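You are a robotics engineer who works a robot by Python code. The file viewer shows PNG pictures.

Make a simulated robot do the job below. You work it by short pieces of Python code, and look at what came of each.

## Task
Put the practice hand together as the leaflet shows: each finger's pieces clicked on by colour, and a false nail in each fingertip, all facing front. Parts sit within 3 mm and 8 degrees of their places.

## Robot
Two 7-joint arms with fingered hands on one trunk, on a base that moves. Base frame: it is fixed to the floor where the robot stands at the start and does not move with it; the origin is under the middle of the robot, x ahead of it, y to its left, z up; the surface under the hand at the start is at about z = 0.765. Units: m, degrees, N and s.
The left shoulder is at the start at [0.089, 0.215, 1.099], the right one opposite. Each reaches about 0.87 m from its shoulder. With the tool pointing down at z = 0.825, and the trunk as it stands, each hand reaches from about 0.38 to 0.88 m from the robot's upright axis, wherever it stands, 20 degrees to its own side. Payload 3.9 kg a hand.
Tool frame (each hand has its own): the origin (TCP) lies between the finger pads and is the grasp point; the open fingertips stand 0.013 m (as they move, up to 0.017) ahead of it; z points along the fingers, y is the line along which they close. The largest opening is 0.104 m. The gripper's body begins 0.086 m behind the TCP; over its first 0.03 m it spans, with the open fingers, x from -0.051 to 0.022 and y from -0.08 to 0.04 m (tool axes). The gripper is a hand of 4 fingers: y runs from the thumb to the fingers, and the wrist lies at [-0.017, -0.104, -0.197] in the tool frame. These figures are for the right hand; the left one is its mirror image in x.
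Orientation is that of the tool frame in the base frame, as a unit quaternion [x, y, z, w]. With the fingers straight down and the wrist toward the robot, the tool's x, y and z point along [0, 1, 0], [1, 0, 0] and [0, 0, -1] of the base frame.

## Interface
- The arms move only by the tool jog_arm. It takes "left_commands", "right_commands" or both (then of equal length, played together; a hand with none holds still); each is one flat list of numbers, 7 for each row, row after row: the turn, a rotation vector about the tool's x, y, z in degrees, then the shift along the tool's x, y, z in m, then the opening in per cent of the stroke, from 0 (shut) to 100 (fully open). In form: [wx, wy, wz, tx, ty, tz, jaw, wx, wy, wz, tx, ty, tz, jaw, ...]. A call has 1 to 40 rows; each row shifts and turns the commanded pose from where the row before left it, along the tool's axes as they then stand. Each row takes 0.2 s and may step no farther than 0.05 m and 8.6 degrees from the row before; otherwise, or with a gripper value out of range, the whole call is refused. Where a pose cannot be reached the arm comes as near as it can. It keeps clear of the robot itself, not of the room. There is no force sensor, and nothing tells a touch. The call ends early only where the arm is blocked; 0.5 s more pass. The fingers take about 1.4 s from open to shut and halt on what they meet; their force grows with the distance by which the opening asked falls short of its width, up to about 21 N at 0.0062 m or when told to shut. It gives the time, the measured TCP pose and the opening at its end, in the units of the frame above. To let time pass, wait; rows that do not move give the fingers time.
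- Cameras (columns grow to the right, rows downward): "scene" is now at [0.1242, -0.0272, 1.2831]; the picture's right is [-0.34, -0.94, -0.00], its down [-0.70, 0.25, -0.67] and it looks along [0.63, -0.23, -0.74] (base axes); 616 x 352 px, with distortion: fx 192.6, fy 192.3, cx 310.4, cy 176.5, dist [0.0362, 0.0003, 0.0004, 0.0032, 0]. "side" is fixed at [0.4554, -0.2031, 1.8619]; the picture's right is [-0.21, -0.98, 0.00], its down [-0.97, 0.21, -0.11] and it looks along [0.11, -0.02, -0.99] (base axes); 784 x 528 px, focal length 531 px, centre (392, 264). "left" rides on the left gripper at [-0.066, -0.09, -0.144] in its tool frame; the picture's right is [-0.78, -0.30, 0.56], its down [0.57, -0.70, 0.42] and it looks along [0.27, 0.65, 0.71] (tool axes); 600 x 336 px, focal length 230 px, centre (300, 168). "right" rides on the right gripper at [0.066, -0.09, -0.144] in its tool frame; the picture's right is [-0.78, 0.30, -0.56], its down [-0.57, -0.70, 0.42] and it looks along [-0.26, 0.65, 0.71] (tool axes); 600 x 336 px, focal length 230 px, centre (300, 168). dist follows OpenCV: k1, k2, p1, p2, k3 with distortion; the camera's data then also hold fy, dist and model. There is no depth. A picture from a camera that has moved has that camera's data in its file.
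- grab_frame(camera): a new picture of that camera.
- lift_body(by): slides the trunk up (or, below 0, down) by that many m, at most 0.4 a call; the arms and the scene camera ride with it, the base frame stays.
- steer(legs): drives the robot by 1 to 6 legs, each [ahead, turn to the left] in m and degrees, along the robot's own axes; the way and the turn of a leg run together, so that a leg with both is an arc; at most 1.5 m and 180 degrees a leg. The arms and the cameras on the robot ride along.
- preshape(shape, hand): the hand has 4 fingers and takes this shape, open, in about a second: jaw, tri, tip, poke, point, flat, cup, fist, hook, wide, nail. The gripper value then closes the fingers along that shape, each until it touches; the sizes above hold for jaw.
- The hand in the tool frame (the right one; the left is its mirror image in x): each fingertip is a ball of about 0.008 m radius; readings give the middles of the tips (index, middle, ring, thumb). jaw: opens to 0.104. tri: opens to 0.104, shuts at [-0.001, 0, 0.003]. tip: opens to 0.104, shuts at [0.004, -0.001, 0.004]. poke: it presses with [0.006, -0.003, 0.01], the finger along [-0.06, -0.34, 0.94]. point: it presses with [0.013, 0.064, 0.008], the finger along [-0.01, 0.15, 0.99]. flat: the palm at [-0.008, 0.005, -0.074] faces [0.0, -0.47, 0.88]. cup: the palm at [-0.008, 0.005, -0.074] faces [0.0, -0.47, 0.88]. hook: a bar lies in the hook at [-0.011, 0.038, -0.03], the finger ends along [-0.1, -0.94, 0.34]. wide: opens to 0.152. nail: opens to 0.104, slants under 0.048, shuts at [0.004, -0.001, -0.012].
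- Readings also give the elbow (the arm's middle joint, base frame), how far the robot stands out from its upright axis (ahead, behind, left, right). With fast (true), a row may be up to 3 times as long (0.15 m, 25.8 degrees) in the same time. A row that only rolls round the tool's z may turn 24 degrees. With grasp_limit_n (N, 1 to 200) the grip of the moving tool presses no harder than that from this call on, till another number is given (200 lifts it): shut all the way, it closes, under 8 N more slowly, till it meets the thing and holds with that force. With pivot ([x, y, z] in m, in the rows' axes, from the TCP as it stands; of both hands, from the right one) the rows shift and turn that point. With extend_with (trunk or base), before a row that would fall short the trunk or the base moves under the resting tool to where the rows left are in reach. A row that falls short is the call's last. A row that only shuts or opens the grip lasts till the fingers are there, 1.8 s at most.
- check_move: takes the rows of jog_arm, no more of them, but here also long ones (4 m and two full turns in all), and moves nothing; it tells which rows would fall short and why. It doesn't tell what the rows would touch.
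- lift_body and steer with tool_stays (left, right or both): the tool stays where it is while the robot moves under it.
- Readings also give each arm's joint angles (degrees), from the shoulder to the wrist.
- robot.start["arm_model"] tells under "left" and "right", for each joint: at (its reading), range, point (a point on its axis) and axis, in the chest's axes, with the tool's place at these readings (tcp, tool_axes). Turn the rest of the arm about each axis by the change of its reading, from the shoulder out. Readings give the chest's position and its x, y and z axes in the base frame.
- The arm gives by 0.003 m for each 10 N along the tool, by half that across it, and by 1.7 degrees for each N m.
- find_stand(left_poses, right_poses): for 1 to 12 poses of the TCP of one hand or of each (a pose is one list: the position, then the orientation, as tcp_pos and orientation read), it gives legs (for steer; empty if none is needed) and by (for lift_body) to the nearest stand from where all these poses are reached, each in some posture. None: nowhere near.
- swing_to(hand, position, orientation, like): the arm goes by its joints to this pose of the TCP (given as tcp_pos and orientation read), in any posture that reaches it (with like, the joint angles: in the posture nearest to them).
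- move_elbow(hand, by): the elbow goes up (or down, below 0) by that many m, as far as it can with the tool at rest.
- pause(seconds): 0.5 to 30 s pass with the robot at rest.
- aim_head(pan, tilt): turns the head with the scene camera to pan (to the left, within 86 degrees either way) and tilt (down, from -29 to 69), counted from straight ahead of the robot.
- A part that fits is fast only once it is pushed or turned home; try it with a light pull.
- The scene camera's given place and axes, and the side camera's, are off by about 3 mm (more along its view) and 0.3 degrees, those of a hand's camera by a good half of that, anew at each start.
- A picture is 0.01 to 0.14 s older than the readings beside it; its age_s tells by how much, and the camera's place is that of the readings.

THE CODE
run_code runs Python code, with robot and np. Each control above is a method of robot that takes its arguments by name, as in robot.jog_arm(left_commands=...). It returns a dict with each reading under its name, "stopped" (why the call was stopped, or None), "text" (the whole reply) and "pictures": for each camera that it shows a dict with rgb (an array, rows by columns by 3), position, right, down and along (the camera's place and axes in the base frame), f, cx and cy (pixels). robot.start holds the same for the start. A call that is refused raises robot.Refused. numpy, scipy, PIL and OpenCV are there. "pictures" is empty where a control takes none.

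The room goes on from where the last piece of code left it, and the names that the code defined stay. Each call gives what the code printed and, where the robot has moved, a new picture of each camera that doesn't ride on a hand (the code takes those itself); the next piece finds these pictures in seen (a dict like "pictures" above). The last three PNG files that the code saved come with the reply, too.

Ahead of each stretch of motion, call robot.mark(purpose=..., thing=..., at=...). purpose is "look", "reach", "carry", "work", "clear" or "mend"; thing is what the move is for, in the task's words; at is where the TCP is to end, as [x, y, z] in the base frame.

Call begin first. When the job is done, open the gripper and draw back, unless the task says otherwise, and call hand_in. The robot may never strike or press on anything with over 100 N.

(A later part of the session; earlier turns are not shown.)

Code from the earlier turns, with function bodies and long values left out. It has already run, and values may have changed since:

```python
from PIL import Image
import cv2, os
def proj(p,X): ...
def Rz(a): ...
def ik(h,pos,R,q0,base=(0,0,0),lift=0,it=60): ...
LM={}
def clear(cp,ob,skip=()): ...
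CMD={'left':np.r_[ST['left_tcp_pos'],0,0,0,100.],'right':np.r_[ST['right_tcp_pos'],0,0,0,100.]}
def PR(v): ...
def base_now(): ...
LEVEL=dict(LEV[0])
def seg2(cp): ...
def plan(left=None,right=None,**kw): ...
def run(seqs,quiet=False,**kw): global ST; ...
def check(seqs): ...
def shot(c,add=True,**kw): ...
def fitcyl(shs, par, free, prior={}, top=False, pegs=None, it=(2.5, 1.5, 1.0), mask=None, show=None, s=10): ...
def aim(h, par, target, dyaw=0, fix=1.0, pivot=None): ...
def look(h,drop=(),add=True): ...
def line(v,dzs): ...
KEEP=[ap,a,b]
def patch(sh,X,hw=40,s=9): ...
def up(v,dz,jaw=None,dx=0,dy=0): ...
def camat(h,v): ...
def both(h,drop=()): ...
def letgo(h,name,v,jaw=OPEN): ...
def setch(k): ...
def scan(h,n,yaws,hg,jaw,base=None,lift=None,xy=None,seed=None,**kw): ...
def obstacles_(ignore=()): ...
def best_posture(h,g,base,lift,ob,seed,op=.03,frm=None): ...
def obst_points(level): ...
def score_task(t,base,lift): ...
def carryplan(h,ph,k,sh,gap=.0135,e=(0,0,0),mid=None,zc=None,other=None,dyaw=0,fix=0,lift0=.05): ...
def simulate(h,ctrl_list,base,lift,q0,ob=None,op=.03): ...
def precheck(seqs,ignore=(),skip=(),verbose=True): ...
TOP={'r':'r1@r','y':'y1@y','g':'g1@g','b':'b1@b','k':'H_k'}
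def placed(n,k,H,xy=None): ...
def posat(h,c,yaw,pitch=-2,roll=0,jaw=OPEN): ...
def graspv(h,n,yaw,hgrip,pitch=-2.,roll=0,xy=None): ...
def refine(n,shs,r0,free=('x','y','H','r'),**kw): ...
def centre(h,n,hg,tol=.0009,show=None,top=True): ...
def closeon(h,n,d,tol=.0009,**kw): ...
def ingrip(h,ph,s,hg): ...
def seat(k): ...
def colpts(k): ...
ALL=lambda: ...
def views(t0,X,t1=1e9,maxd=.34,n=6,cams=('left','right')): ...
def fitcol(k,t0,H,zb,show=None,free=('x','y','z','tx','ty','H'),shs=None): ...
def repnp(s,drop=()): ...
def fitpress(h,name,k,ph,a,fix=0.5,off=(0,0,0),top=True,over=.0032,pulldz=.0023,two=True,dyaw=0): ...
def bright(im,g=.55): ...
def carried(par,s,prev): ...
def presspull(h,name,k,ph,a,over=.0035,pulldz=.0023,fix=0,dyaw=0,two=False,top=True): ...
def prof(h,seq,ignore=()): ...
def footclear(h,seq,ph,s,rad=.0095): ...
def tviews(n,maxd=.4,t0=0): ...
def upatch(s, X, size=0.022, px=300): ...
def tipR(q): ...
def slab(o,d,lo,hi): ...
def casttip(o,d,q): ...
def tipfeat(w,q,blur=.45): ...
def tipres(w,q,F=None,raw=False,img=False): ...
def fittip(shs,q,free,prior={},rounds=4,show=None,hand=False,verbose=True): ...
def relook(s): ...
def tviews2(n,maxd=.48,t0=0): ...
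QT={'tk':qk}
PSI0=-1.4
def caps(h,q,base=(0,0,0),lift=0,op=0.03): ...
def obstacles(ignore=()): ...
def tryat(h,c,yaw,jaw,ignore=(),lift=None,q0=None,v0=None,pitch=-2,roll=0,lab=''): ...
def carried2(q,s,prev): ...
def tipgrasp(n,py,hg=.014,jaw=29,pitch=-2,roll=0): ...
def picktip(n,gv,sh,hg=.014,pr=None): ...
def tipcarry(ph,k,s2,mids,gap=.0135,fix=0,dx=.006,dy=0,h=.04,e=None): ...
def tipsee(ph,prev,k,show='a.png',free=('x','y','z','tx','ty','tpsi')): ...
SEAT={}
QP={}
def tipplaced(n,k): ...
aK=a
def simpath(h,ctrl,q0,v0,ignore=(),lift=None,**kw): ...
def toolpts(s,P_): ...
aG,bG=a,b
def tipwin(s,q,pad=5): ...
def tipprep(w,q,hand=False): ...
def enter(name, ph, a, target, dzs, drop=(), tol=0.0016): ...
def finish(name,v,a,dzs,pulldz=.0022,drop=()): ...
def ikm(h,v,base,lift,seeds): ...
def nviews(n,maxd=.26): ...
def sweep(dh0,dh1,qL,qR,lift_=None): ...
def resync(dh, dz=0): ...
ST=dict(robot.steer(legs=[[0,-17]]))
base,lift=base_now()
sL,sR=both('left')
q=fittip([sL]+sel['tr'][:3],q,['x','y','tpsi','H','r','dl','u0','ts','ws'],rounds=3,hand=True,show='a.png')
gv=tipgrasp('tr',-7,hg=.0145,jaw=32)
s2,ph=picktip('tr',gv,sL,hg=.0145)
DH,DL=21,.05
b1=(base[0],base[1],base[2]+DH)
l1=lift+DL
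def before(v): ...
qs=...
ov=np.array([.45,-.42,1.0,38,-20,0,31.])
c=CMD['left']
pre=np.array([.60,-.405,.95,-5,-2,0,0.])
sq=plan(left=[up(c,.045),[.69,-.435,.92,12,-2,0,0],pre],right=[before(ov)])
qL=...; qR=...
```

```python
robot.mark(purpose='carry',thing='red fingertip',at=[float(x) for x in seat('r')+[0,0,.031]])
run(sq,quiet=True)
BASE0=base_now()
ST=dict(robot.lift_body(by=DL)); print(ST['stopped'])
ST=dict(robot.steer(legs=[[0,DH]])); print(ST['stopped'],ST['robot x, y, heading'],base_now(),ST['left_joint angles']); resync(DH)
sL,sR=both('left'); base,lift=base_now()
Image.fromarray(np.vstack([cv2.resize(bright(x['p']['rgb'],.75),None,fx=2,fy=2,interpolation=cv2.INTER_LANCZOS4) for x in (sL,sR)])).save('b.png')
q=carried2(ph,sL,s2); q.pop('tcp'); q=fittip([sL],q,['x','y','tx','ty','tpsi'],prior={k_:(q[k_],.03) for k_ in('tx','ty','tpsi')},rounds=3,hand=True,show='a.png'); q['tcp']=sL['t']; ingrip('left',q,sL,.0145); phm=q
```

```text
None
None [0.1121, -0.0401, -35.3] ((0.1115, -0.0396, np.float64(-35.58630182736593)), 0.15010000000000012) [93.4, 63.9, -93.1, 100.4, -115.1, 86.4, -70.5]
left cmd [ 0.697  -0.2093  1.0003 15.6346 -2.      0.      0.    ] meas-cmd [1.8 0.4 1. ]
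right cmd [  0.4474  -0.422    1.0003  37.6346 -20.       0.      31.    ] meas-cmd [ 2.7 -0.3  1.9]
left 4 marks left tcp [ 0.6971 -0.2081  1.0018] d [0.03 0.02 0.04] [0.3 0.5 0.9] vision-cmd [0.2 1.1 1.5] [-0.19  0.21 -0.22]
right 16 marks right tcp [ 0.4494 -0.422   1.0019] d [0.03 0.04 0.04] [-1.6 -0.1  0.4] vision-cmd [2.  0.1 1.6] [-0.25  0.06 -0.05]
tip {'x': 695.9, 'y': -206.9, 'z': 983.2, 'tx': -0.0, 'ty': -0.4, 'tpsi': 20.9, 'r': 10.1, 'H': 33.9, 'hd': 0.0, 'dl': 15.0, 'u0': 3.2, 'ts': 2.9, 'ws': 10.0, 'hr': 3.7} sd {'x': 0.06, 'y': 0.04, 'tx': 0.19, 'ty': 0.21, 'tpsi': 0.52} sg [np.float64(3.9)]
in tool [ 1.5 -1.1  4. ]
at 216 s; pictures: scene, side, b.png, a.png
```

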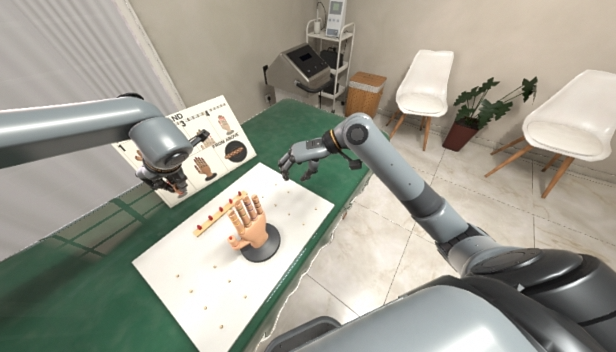

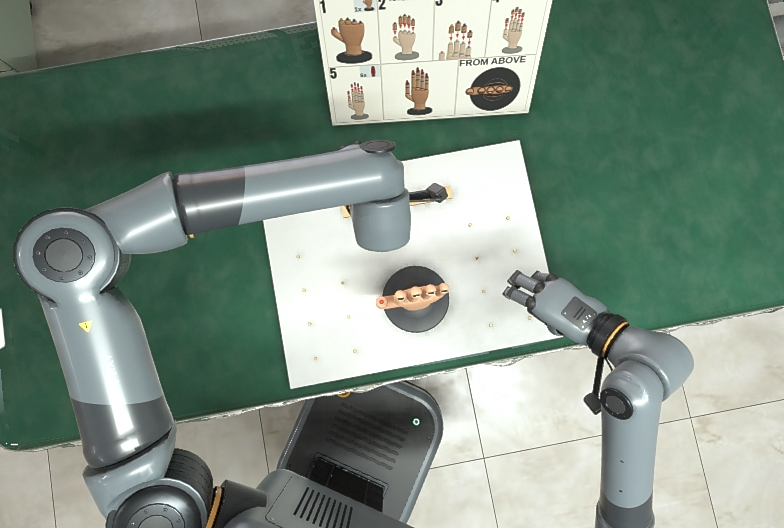

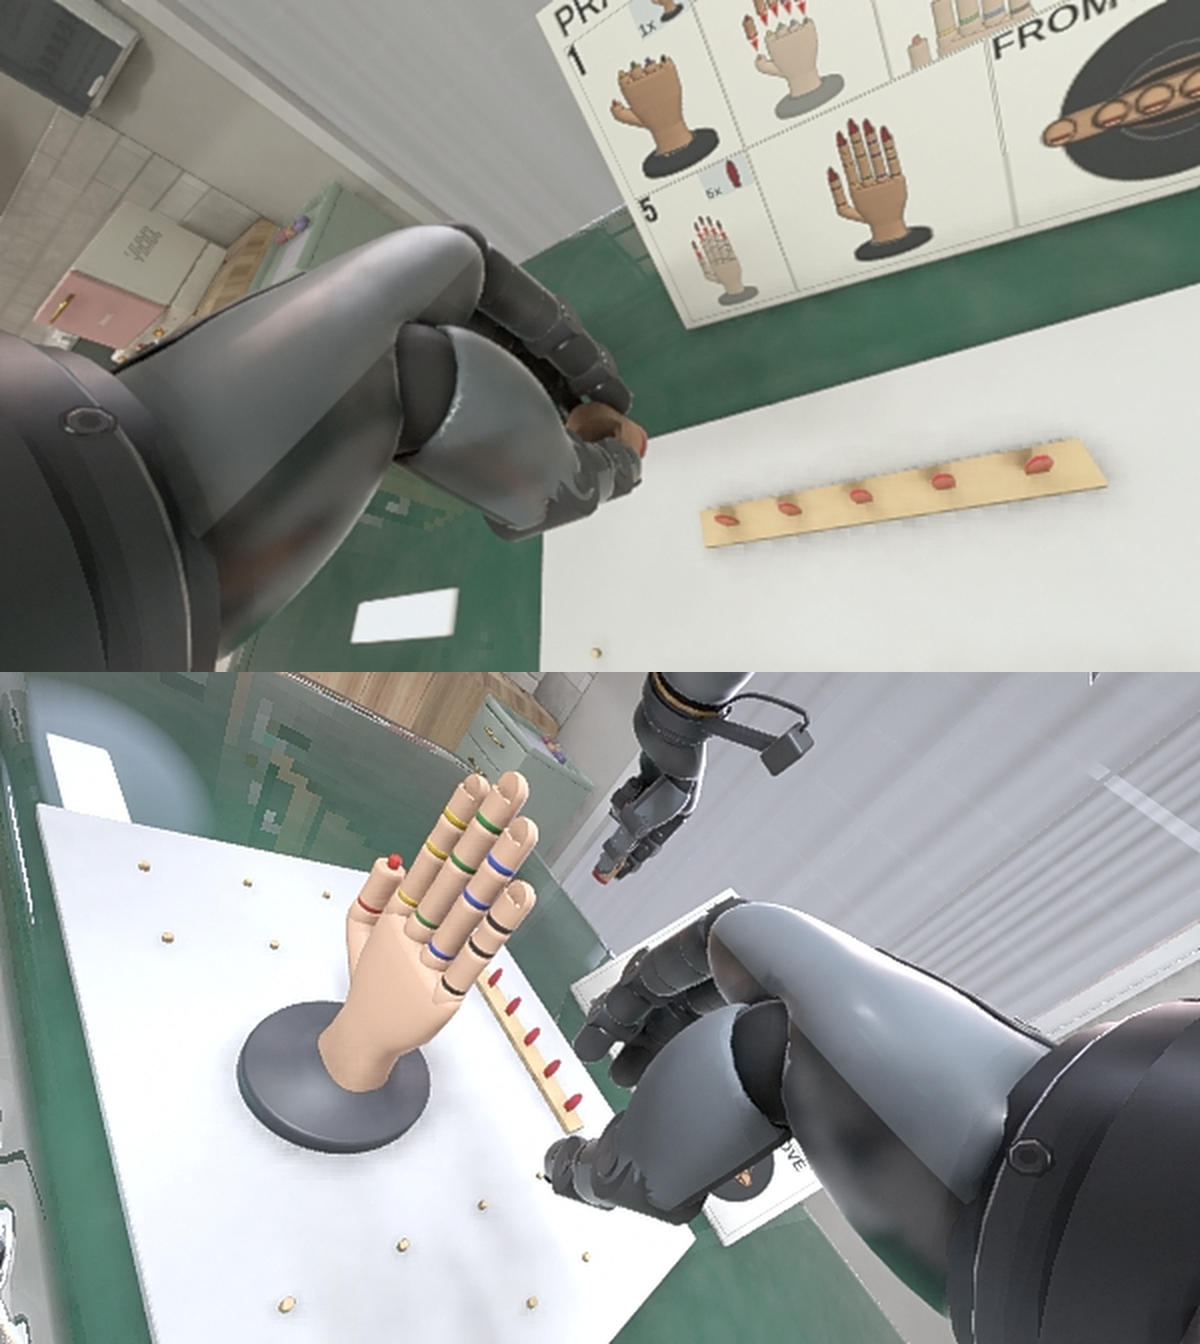

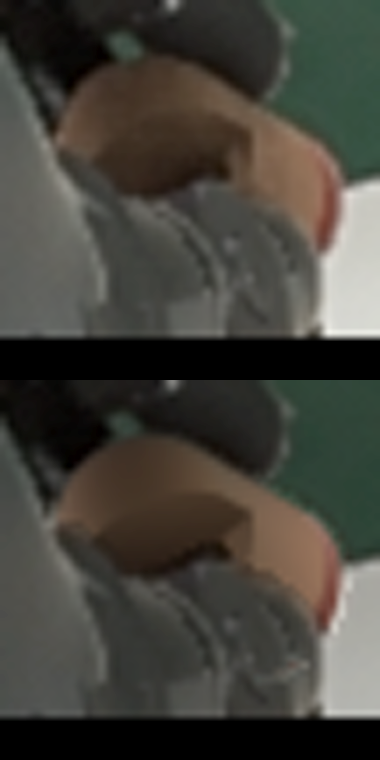

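```python
dyaw=PSI0-np.degrees(phm['tpsi'])
v=aim('left',phm,seat('r')+[0,0,.0135],dyaw=dyaw,fix=0); v[:3]+=(sL['t']-CMD['left'][:3])-np.array([-.0005,.0005,.0005]); c=CMD['left']
ctrl=[np.r_[.60,-.185,1.01,c[3:]+(v[3:]-c[3:])*.6],np.r_[.52,-.18,1.005,v[3:]],up(v,.02,dx=.002,dy=.004),v]
sq=plan(left=ctrl); w,ar,e=precheck(sq); pr=prof('left',np.array([*sq['left'],up(v,-.0145)])); fc=footclear('left',sq['left'],phm,sL); check(sq)
assert min(pr)>=3
s2=sL
run(sq)
a,b,ph2=tipsee(phm,s2,'r')
setch('r'); c=seat('r'); parr=dict(x=c[0],y=c[1],z=c[2]-.0355,tx=0,ty=0,r=.01,r2=.01,H=.0355,hr=.0038,hp=.0039); g_=fitcyl([a,b],parr,['x','y','z'],top=True,it=(1.5,1))
Image.fromarray(bright(np.hstack([patch(x,seat('r')+[0,0,.015],40,9) for x in (a,b)]),.75)).save('b.png')
```

```text
rows 27 clear {'left': (np.float64(0.0068), 'i3', 26)} arms (np.float64(0.14), 'cam', 26) ikerr {'left': np.float64(0.0002)} {'left': [94.0, 56.0, -93.0, 131.0, -121.0, 92.0, -54.0]}
85:m1 95:m1 96:thb 66:thb 44:th1 29:th1 17:i3 8:i3 7:i3 3:palm1 | joint margin 11
foot clearance [128, 137, 133, 99, 68, 40, 21, 10, 4]
['every row is in reach']
t 217.9 chest [0.111, -0.0398, 1.223]
left cmd [0.4964, -0.1994, 0.9676, -6.6835, -2.0, -0.0, 0.0] meas-cmd mm [-0.5  0.8  1.3] deg [-0.27  0.31 -0.13] w 0.0093 q [94.3, 57.0, -93.2, 131.5, -121.1, 91.8, -54.1]
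   tips [[-0.0082, 0.0099, 0.0046], [0.0112, 0.0093, 0.004], [0.03, -0.0033, -0.0648], [-0.0007, -0.0172, 0.0028]]
left 10 marks left tcp [ 0.496  -0.1981  0.9693] d [-0.01  0.03 -0.05] [-0.4  0.4 -1.1] vision-cmd [-0.4  1.3  1.7] [-0.3   0.43 -0.06]
right 16 marks right tcp [ 0.4494 -0.4217  1.0023] d [-0.    0.03  0.02] [-1.5 -0.4  0.4] vision-cmd [2.  0.3 2. ] [-0.28  0.05 -0.03]
pred [ 495.2 -196.5  950.8   -0.4   -0.2   -1.2]
tip {'x': 494.8, 'y': -196.8, 'z': 950.8, 'tx': -0.8, 'ty': -0.5, 'tpsi': 1.4, 'r': 10.1, 'H': 33.9, 'hd': 0.0, 'dl': 15.0, 'u0': 3.2, 'ts': 2.9, 'ws': 10.0, 'hr': 3.7} sd {'x': 0.08, 'y': 0.05, 'z': 0.09, 'tx': 0.18, 'ty': 0.19, 'tpsi': 0.47} sg [np.float64(5.7), np.float64(11.2)]
in tool [ 1.3 -1.6  4.5]
seat [ 495.2 -197.3  936. ]
fit {'x': 495.21, 'y': -197.23, 'z': 901.37, 'tx': 0.0, 'ty': 0.0, 'r': 10.0, 'r2': 10.0, 'H': 35.5, 'hr': 3.8, 'hp': 3.9} sd {'x': 0.11, 'y': 0.09, 'z': 0.16} n [54, 68]
at 218 s; pictures: scene, side, a.png, b.png
```

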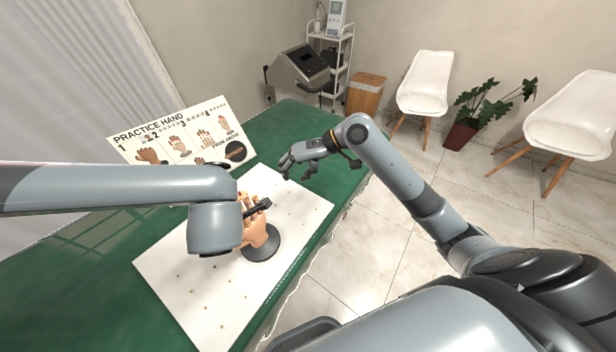

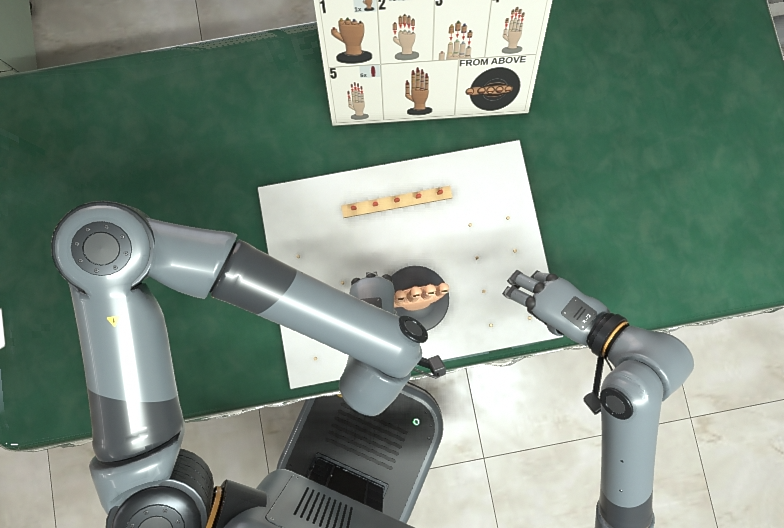

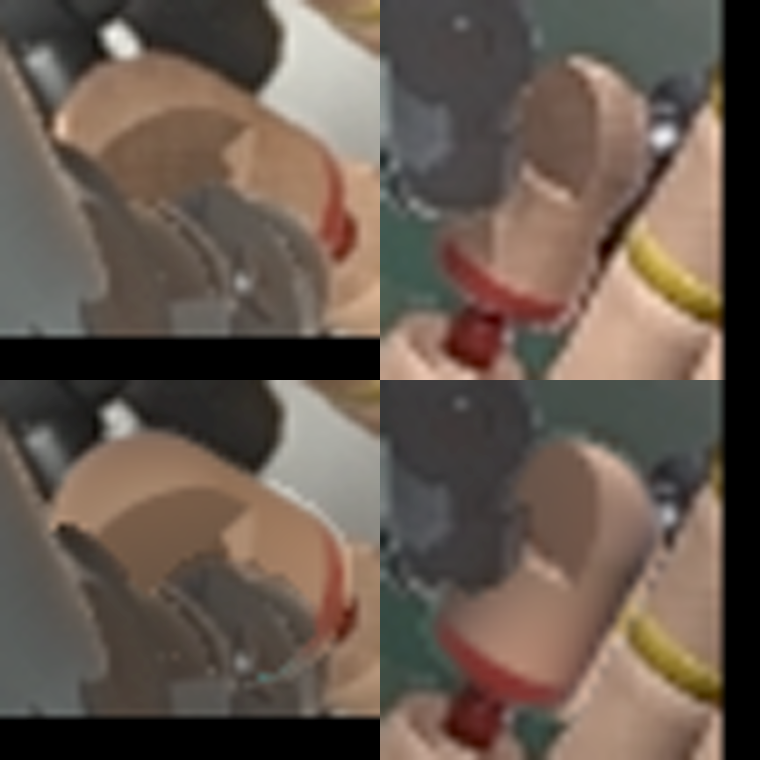

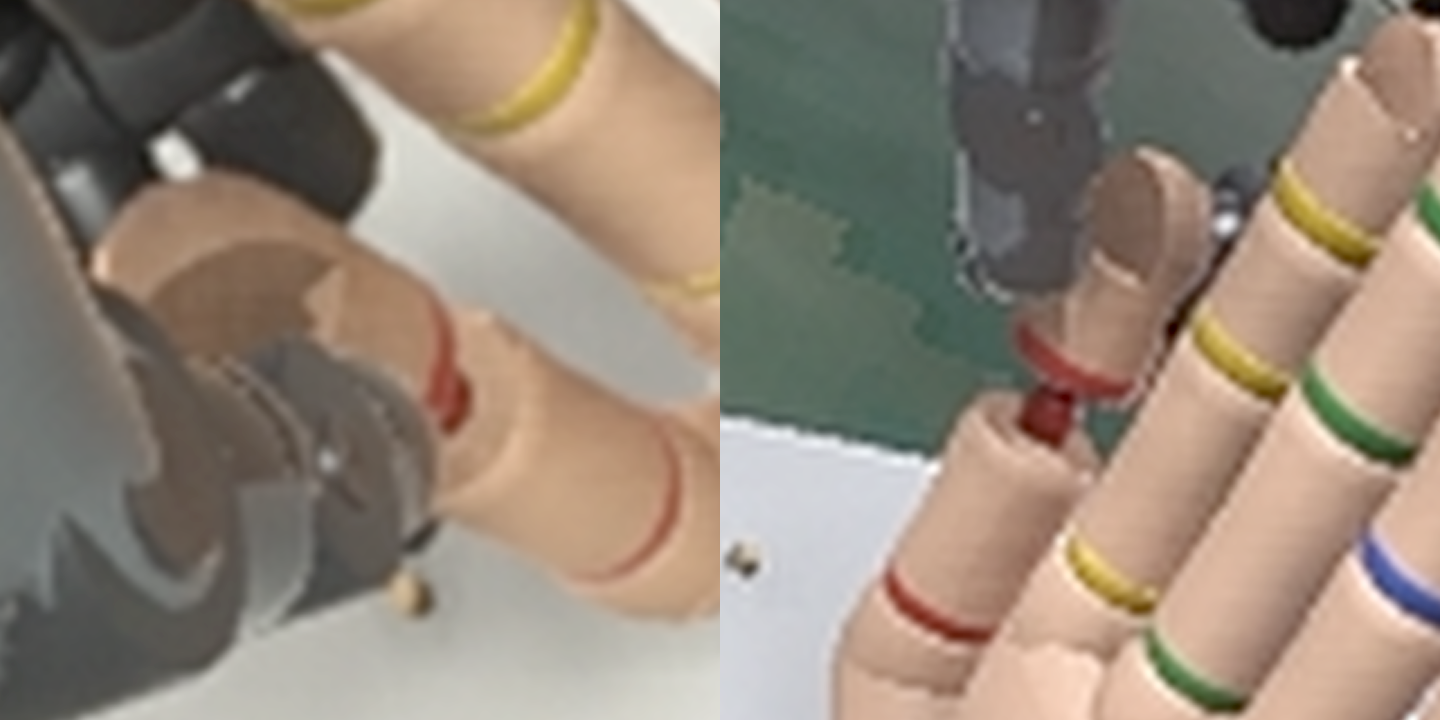

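```python
sC=shot('scene',add=False)
Image.fromarray(np.vstack([cv2.resize(bright(x['p']['rgb'],.7),None,fx=2.4,fy=2.4,interpolation=cv2.INTER_LANCZOS4) for x in (a,b)])).save('a.png')
v=aim('left',ph2,[.4954,-.19725,.9368],dyaw=-1.5,fix=0); q_,e=ik('left',*PR(v),np.array(ST['left_joint angles'],float),base,lift)
cp=caps('left',q_,base,lift,.012); ob=obstacles(); ob=ob[ob[:,1]<-.215]; print([(c[0],round(clear([c],ob)[0]*1e3,1)) for c in cp[3:]])
```

```text
[('j7', np.float64(71.0)), ('palm1', np.float64(2.6)), ('palm2', np.float64(25.6)), ('thb', np.float64(18.3)), ('th1', np.float64(19.7)), ('th2', np.float64(15.8)), ('i1', np.float64(7.8)), ('i2', np.float64(13.6)), ('i3', np.float64(6.6)), ('m1', np.float64(25.9)), ('m2', np.float64(29.0)), ('m3', np.float64(25.1)), ('r1', np.float64(46.6)), ('r2', np.float64(41.7)), ('r3', np.float64(42.4)), ('cam', np.float64(92.8)), ('cama', np.float64(103.2))]
at 218 s; pictures: a.png
```

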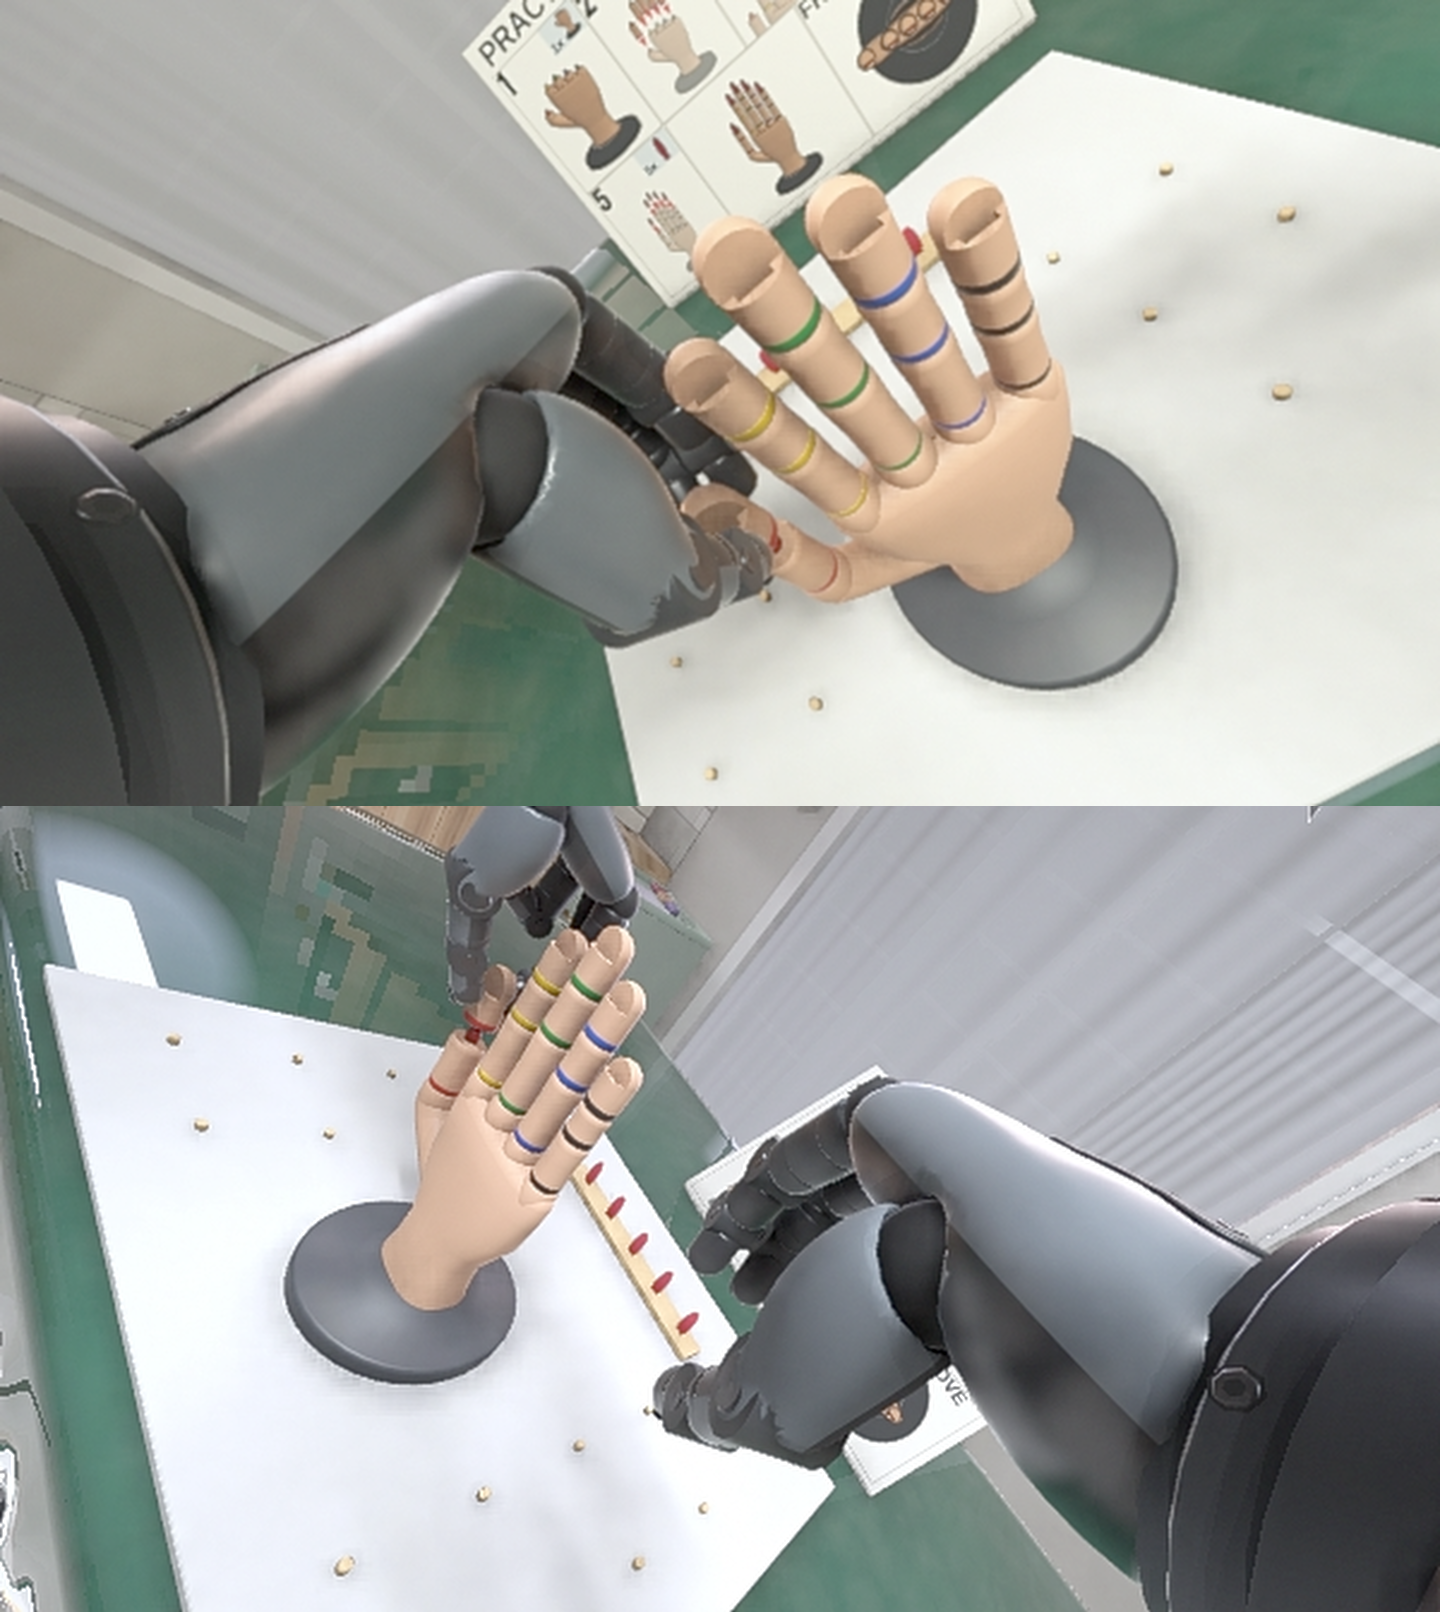

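```python
aT,bT=a,b
LM[TOP['r']][2]+=.0008
v=aim('left',ph2,[.4954,-.19725,.9368],dyaw=-1.5,fix=0); e0=a['t'][2]-CMD['left'][2]
robot.mark(purpose='work',thing='red fingertip: press home',at=[float(x) for x in v[:3]])
run({'left':line(v,[.0118,.0095,.007,.004])},quiet=True); s=look('left',[TOP['r']],add=False); KEEP.append(s); give=s['t'][2]-CMD['left'][2]-e0; print('entered: gave',round(give*1e3,1))
if give<.0014:
    v,ok,K4=finish('red fingertip',v,s,[.001,-.002,-.004],drop=[TOP['r']])
    for x,y in (K4[:2],K4[2:]):
        q=carried2(ph2,x,a); q.pop('tcp'); q=fittip([x,y],q,['x','y','z','tpsi'],rounds=3,hand=True)
    Image.fromarray(bright(np.hstack([patch(x,seat('r')+[0,0,.008],26,9) for x in (K4[1],K4[3],K4[2])]),.75)).save('a.png')
```

```text
left 10 marks left tcp [ 0.4965 -0.1987  0.9593] d [ 0.03  0.02 -0.04] [-0.   0.4  0. ] vision-cmd [-0.5  1.2  1.7] [-0.23  0.42 -0.06]
entered: gave -0.0
left 10 marks left tcp [ 0.4965 -0.1986  0.9551] d [ 0.03  0.06 -0.03] [ 0.4  0.3 -0.3] vision-cmd [-0.5  1.3  5.4] [-0.42  0.25 -0.04]
right 15 marks right tcp [ 0.4486 -0.4216  1.0025] d [ 0.08 -0.02 -0.02] [-0.1 -1.4 -0.2] vision-cmd [1.3 0.4 2.2] [-0.26 -0.02 -0.05]
pressed: arm gave 3.8
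left 10 marks left tcp [ 0.4963 -0.1984  0.9558] d [ 0.05  0.02 -0.09] [-0.2  0.2 -0.1] vision-cmd [-0.7  1.5 -0.1] [-0.24  0.42 -0.09]
right 16 marks right tcp [ 0.4491 -0.4225  1.0013] d [ 0.06 -0.    0.08] [-0.5 -1.3 -0.2] vision-cmd [ 1.8 -0.4  1. ] [-0.16 -0.01 -0.04]
under the pull mm: hand rose 0.74 arm held back 1.76 OK
tip {'x': 495.8, 'y': -197.1, 'z': 937.3, 'tx': -0.9, 'ty': -0.6, 'tpsi': -0.6, 'r': 10.1, 'H': 33.9, 'hd': 0.0, 'dl': 15.0, 'u0': 3.2, 'ts': 2.9, 'ws': 10.0, 'hr': 3.7} sd {'x': 0.06, 'y': 0.04, 'z': 0.07, 'tpsi': 0.55} sg [np.float64(6.6), np.float64(13.3)]
tip {'x': 495.9, 'y': -196.7, 'z': 936.9, 'tx': -0.7, 'ty': -0.5, 'tpsi': 0.3, 'r': 10.1, 'H': 33.9, 'hd': 0.0, 'dl': 15.0, 'u0': 3.2, 'ts': 2.9, 'ws': 10.0, 'hr': 3.7} sd {'x': 0.06, 'y': 0.04, 'z': 0.07, 'tpsi': 0.54} sg [np.float64(6.2), np.float64(10.5)]
at 221 s; pictures: scene, side, a.png
```

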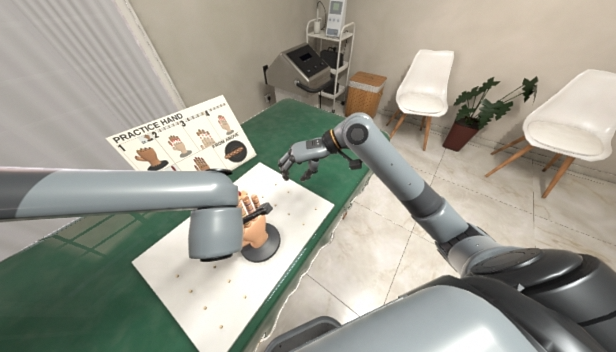

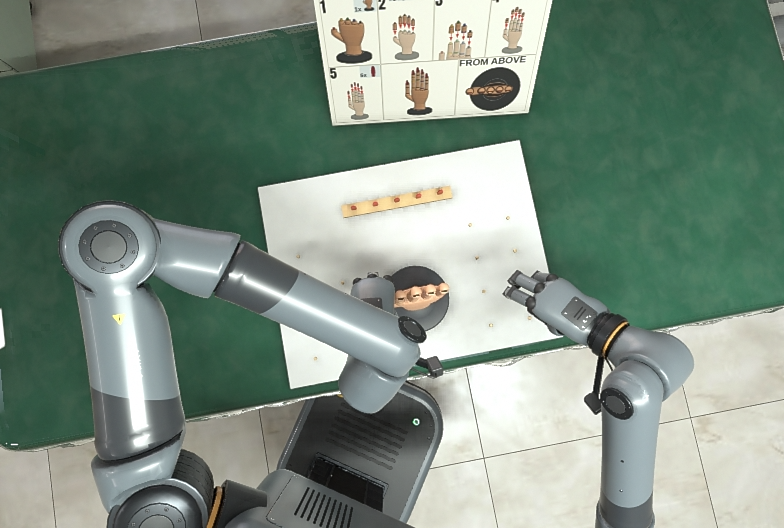

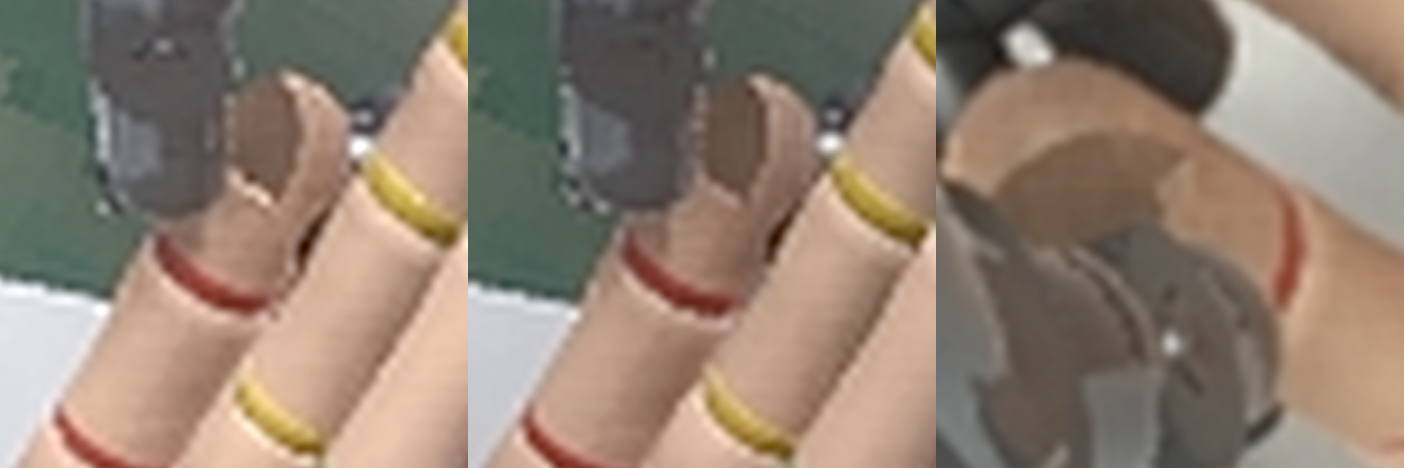

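```python
letgo('left','red fingertip',v,33); tipplaced('tr','r'); LEVEL['r']+=.0008; QP['r']['z']=.937
a,b=both('left')
for k in 'ygbk':
    print(k,end=' '); QP[k]=fittip([aT,a,bT,b]+([aG] if k=='b' else [aK] if k=='k' else []),QP[k],['x','y','z','tpsi','H','r','dl','u0','ts','ws'],rounds=4,show=f'q{k}.png')
Image.fromarray(np.vstack([np.array(Image.open(f'q{k}.png'))[:,:1520] for k in 'yg'])).save('a.png')
Image.fromarray(np.vstack([np.array(Image.open(f'q{k}.png'))[:,:1900] for k in 'bk'])).save('b.png')
```

```text
left 9 marks left tcp [ 0.497  -0.1983  0.9546] d [ 0.04 -0.03  0.02] [-0.7  0.1 -0.1] vision-cmd [-0.   1.6  1. ] [-0.31  0.34 -0.04]
right 16 marks right tcp [ 0.4491 -0.4221  1.0018] d [0.05 0.01 0.04] [-0.5 -1.5 -0.3] vision-cmd [ 1.8 -0.1  1.5] [-0.22 -0.04 -0.02]
y tip {'x': 494.3, 'y': -229.1, 'z': 1000.1, 'tx': 0.0, 'ty': 0.0, 'tpsi': -0.6, 'r': 9.0, 'H': 30.5, 'hd': 0.0, 'dl': 11.3, 'u0': 3.5, 'ts': 3.6, 'ws': 10.2, 'hr': 3.7} sd {'x': 0.04, 'y': 0.02, 'z': 0.05, 'tpsi': 0.35, 'H': 0.04, 'r': 0.01, 'dl': 0.04, 'u0': 0.04, 'ts': 0.11, 'ws': 0.1} sg [np.float64(8.7), np.float64(7.4), np.float64(13.1), np.float64(12.5)]
g tip {'x': 493.9, 'y': -253.1, 'z': 1016.3, 'tx': 0.0, 'ty': 0.0, 'tpsi': -1.0, 'r': 9.1, 'H': 32.8, 'hd': 0.0, 'dl': 13.4, 'u0': 3.3, 'ts': 2.9, 'ws': 10.2, 'hr': 3.7} sd {'x': 0.03, 'y': 0.01, 'z': 0.03, 'tpsi': 0.2, 'H': 0.03, 'r': 0.01, 'dl': 0.03, 'u0': 0.03, 'ts': 0.04, 'ws': 0.07} sg [np.float64(7.3), np.float64(7.0), np.float64(13.1), np.float64(12.9)]
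b tip {'x': 493.3, 'y': -277.2, 'z': 1006.5, 'tx': 0.0, 'ty': 0.0, 'tpsi': -3.3, 'r': 8.7, 'H': 31.0, 'hd': 0.0, 'dl': 12.0, 'u0': 3.2, 'ts': 2.9, 'ws': 10.0, 'hr': 3.7} sd {'x': 0.02, 'y': 0.01, 'z': 0.02, 'tpsi': 0.17, 'H': 0.03, 'r': 0.01, 'dl': 0.03, 'u0': 0.02, 'ts': 0.03, 'ws': 0.05} sg [np.float64(8.7), np.float64(7.0), np.float64(10.8), np.float64(10.4), np.float64(6.9)]
k tip {'x': 492.7, 'y': -301.2, 'z': 984.6, 'tx': 0.0, 'ty': 0.0, 'tpsi': -2.4, 'r': 8.6, 'H': 29.0, 'hd': 0.0, 'dl': 10.0, 'u0': 3.2, 'ts': 2.8, 'ws': 9.8, 'hr': 3.8} sd {'x': 0.02, 'y': 0.01, 'z': 0.02, 'tpsi': 0.18, 'H': 0.03, 'r': 0.01, 'dl': 0.03, 'u0': 0.02, 'ts': 0.03, 'ws': 0.05} sg [np.float64(8.2), np.float64(8.0), np.float64(10.5), np.float64(10.4), np.float64(6.7)]
at 222 s; pictures: scene, side, qk.png, a.png, b.png
```

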